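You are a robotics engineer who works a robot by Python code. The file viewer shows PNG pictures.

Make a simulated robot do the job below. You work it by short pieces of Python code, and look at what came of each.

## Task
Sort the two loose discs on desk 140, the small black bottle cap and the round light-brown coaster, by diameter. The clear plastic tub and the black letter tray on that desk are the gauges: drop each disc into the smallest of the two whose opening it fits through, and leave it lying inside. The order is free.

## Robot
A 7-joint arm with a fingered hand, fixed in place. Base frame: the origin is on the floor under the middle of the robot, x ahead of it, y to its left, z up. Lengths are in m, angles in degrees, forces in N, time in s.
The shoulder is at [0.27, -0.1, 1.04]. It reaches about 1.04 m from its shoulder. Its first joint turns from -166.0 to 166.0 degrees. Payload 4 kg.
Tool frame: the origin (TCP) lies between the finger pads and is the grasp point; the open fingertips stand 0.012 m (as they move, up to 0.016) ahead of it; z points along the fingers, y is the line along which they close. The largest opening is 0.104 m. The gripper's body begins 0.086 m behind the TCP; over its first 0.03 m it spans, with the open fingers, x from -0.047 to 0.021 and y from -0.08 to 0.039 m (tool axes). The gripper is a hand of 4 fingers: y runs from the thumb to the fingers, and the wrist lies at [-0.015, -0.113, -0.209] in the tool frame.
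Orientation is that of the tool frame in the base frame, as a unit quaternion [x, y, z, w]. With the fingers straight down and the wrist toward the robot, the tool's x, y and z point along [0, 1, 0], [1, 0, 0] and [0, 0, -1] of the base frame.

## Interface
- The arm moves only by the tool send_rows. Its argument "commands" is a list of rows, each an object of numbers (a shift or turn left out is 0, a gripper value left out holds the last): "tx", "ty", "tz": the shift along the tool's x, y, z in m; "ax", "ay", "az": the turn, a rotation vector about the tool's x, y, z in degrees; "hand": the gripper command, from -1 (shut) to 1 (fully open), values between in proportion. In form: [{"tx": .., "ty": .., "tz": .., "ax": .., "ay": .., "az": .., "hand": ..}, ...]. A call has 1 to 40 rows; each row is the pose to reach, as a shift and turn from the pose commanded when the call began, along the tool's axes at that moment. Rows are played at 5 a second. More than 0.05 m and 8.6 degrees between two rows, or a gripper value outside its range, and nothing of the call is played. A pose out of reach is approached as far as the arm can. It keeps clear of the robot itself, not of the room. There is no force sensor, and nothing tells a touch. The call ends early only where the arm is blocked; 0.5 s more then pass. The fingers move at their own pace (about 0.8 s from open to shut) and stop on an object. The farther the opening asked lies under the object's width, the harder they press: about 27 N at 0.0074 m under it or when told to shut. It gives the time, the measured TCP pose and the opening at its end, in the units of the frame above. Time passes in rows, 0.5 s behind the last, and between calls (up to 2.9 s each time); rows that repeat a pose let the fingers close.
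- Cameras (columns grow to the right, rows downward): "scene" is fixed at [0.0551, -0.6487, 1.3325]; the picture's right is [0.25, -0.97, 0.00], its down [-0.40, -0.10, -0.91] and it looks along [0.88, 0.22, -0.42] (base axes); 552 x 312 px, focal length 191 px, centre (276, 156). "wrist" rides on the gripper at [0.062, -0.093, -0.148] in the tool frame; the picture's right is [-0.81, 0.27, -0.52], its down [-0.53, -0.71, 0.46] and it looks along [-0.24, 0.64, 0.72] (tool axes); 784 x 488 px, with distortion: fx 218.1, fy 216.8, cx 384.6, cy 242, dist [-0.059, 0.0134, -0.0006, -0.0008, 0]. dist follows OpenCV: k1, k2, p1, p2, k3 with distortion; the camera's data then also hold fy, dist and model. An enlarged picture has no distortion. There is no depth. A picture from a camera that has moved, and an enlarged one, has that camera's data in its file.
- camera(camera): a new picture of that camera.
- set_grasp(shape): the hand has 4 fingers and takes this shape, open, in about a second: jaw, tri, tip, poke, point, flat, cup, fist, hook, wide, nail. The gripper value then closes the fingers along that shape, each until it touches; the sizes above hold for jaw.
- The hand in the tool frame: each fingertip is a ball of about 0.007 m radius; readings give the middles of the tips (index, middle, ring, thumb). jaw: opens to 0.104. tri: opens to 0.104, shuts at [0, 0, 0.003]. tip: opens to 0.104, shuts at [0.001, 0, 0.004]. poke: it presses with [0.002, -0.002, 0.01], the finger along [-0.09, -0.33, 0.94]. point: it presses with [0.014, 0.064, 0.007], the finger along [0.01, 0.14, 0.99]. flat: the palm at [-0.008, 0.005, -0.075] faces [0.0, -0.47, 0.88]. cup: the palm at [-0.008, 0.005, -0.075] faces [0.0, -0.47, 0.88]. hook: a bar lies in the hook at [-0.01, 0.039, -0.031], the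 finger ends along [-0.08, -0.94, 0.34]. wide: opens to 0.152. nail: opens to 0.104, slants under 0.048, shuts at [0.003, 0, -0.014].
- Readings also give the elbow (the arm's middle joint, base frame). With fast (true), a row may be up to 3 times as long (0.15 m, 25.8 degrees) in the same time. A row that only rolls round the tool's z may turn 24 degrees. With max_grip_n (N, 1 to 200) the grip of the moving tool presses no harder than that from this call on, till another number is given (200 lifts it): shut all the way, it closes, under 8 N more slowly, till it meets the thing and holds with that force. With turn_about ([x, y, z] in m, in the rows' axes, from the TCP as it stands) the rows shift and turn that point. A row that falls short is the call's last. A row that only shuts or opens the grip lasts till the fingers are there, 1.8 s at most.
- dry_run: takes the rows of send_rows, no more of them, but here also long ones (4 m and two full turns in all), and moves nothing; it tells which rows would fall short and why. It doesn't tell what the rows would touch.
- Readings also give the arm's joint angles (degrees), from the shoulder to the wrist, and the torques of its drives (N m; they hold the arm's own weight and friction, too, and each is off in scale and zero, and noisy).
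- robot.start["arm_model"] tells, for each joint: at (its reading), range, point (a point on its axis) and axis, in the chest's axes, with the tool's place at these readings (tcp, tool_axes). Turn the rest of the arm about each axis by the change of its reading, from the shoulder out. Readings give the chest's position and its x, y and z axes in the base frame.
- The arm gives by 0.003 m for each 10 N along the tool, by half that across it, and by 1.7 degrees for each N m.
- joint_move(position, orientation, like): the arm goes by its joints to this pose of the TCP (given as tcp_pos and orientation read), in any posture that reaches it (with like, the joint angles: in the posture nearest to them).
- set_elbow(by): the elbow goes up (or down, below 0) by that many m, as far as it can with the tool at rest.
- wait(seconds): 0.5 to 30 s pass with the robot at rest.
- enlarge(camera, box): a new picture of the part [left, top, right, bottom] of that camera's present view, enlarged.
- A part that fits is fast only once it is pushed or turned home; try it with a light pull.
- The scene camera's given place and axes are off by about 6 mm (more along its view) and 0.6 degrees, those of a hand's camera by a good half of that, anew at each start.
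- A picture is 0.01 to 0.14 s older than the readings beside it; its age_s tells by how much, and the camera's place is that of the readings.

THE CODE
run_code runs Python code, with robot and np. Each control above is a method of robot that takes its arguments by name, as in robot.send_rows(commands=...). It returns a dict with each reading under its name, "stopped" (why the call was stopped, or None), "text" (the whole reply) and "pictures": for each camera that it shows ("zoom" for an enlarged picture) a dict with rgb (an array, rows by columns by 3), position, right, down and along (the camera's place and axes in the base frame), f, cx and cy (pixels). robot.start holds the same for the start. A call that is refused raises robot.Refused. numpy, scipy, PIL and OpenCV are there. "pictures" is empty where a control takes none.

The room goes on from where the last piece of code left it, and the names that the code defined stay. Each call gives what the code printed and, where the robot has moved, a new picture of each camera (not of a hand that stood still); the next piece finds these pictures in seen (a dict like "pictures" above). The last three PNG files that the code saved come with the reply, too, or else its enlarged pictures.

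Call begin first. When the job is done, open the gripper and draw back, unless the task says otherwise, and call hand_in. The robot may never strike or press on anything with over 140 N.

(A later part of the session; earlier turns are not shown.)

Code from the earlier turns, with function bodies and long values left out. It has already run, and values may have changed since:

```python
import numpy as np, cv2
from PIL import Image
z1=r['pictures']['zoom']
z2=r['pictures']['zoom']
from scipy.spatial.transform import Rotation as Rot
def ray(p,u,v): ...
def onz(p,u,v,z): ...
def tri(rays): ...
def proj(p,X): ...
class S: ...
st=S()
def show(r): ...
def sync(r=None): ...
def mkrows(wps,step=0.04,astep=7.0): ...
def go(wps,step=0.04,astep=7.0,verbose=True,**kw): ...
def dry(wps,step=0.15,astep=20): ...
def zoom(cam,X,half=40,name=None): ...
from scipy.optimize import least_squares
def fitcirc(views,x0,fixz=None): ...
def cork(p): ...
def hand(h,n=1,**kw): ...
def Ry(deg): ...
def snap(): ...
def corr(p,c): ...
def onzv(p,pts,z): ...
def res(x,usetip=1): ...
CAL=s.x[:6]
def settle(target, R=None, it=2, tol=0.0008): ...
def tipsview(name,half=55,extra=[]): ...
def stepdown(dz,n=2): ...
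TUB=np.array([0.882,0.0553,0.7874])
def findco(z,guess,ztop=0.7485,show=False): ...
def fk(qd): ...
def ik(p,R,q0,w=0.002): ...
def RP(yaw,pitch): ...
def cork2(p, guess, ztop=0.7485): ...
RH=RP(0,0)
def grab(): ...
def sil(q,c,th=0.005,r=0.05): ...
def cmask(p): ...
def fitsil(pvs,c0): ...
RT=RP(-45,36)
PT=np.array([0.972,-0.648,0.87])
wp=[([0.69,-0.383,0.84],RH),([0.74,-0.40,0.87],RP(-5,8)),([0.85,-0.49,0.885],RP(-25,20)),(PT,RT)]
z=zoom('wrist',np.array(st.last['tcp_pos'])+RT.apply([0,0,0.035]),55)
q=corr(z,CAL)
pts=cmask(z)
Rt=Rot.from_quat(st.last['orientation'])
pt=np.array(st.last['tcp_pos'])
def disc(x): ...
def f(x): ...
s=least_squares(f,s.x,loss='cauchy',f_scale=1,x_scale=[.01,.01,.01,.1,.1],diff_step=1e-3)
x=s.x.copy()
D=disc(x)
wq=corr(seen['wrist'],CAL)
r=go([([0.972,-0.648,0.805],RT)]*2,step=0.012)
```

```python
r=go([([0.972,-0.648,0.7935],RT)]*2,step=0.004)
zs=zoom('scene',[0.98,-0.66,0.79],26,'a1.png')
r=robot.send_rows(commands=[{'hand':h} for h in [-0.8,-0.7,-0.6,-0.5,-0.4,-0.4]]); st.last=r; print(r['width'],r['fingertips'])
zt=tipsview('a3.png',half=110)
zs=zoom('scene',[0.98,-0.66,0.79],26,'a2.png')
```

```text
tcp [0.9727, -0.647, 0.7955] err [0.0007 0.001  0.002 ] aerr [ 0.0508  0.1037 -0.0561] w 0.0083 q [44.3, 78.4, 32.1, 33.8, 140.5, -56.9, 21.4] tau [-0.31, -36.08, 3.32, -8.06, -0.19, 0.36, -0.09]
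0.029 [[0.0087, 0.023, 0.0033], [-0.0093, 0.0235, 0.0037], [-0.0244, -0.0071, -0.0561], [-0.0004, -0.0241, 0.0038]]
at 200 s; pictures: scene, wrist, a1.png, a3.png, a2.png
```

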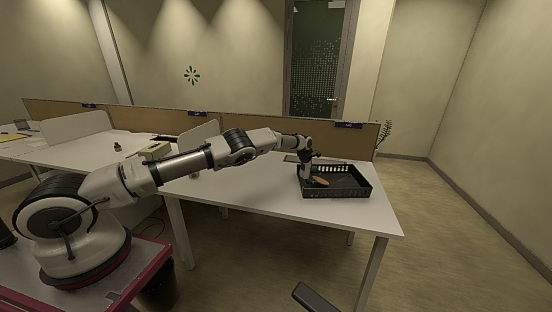

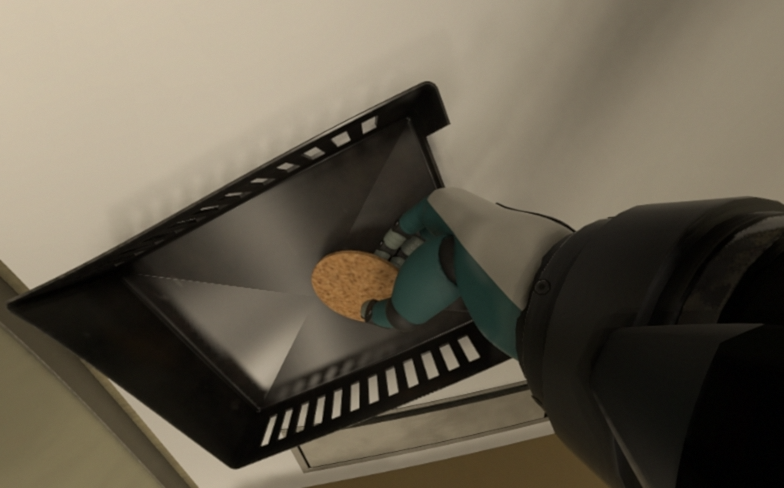

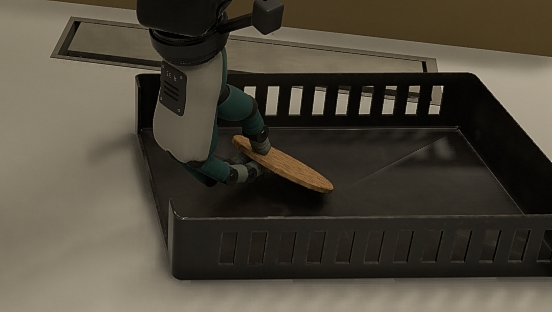

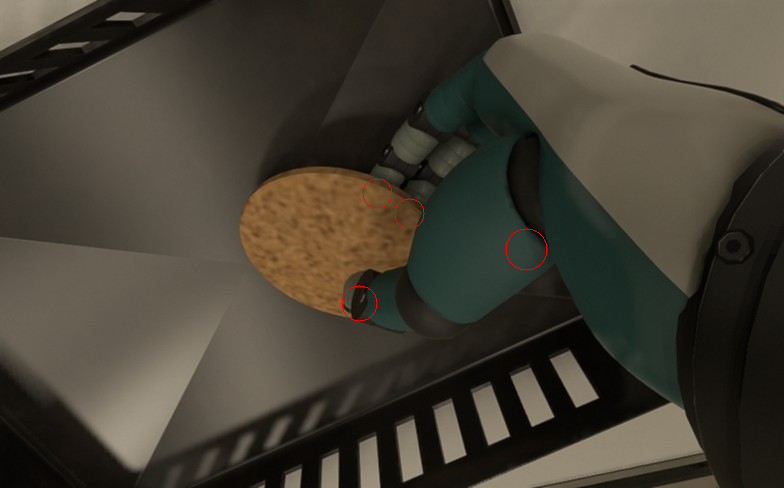

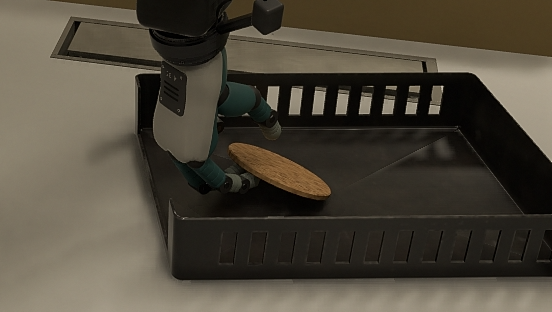

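```python
d=np.array([np.cos(np.radians(-55)),np.sin(np.radians(-55)),0])
p=st.p-0.032*d+[0,0,0.002]
r=go([(p,None)]*3,step=0.05); print(r['fingertips'])
zt=tipsview('a3.png',half=110)
zs=zoom('scene',[0.98,-0.66,0.79],26,'a2.png')
```

```text
tcp [0.9533, -0.6225, 0.7945] err [-0.0003 -0.0007 -0.001 ] aerr [ 0.0419 -0.0105  0.031 ] w 0.0291 q [47.0, 71.4, 30.6, 50.5, 138.8, -49.4, 28.7] tau [-0.56, -34.08, 4.59, -8.1, -0.03, 0.2, -0.04]
[[0.0087, 0.023, 0.0033], [-0.0093, 0.0235, 0.0037], [-0.0244, -0.0071, -0.0561], [-0.0004, -0.0241, 0.0038]]
at 200 s; pictures: scene, wrist, a3.png, a2.png
```

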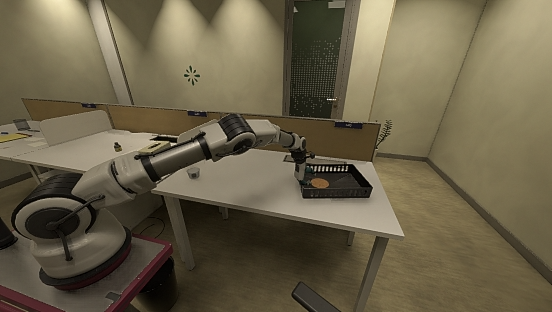

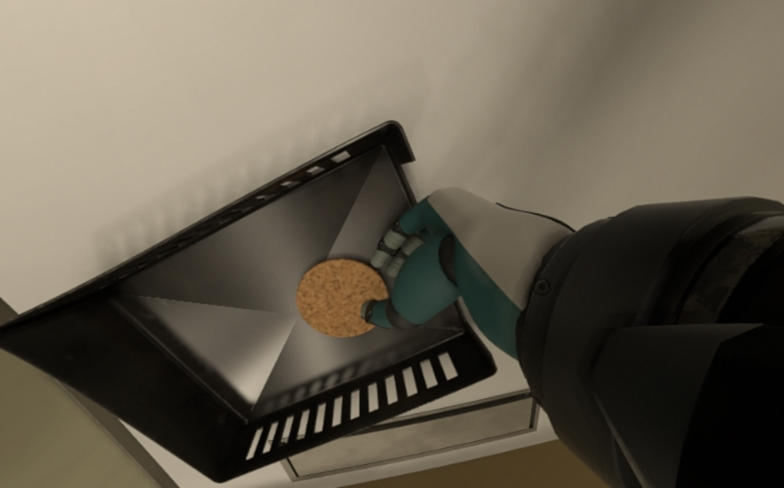

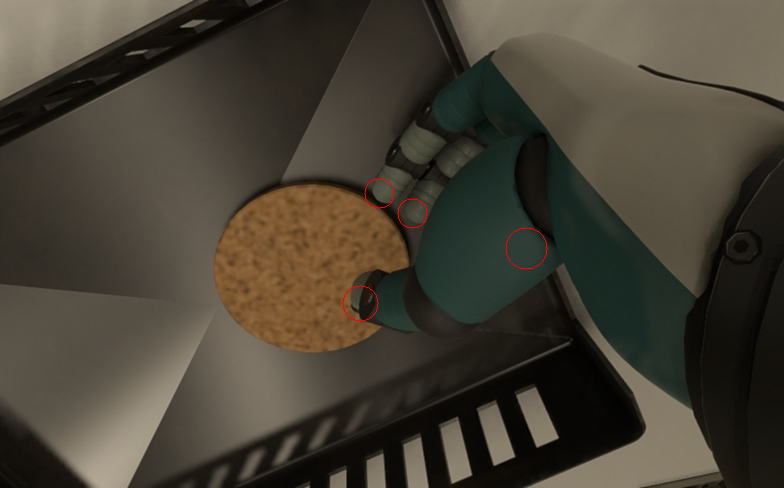

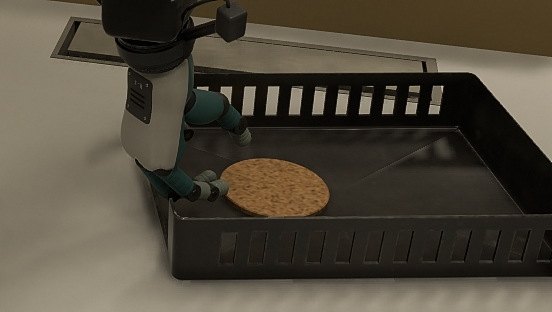

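```python
r=go([(st.p+[-0.003,0.004,0.04],None),(st.p+[-0.01,0.012,0.10],None)],step=0.02)
r=go([([0.85,-0.50,0.96],RP(-25,22),1.0),([0.76,-0.36,1.0],RP(0,10),1.0),([0.76,-0.36,1.0],RP(0,10),1.0)],step=0.03,astep=5)
r=robot.wait(seconds=2); st.last=r; print(r['width'],r['tcp_pos'])
F1=zoom('wrist',[0.99,-0.69,0.76],90,'a1.png')
F2=robot.enlarge(camera='scene',box=[170,140,290,210])['pictures']['zoom']
F3=robot.enlarge(camera='scene',box=[280,110,400,210])['pictures']['zoom']
Image.fromarray(np.vstack([np.hstack([z1['rgb'],F2['rgb']]),np.hstack([z2['rgb'],F3['rgb']])])).save('a2.png')
F4=zoom('scene',TUB+[0,0,-0.02],14,'a3.png')
```

```text
tcp [0.943, -0.6118, 0.8963] err [-0.0006 -0.002   0.0008] aerr [0.0219 0.0376 0.1253] w 0.0291 q [48.9, 62.2, 33.6, 54.7, 140.2, -55.3, 28.5] tau [-0.83, -32.62, 4.34, -8.06, -0.17, 0.25, 0.03]
tcp [0.7606, -0.3598, 1.0024] err [0.0006 0.0002 0.0024] aerr [ 0.072  -0.0779  0.1662] w 0.0986 q [93.7, 28.5, 66.0, 131.3, 126.3, -0.2, 14.4] tau [0.1, -13.94, 5.34, -7.02, -0.04, 0.64, -0.07]
0.0986 [0.7604, -0.3602, 1.0025]
at 207 s; pictures: scene, wrist, a1.png, a2.png, a3.png
```

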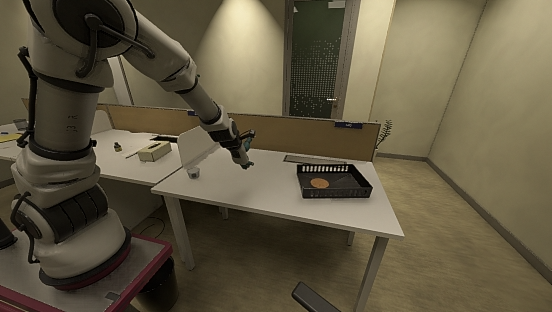

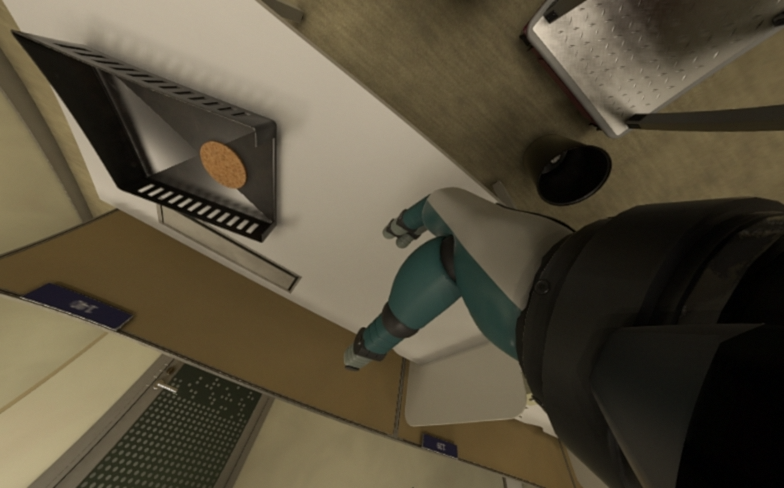

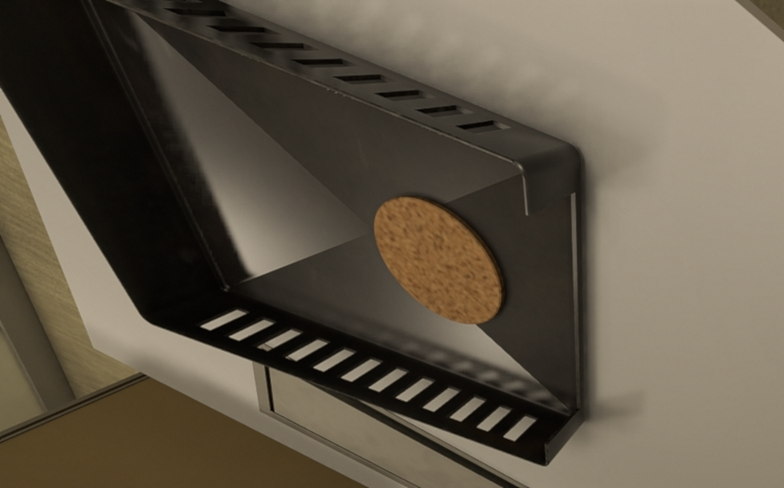

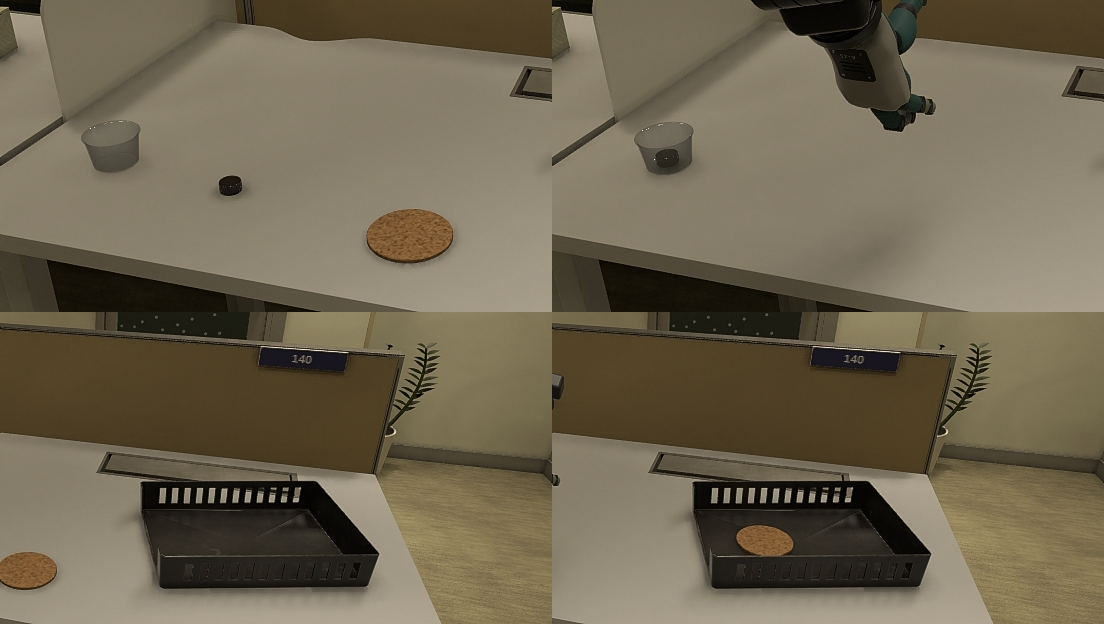

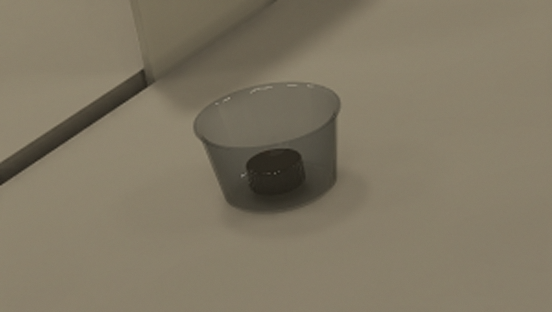

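Request:
hand_in()

```text
Handed in.
```

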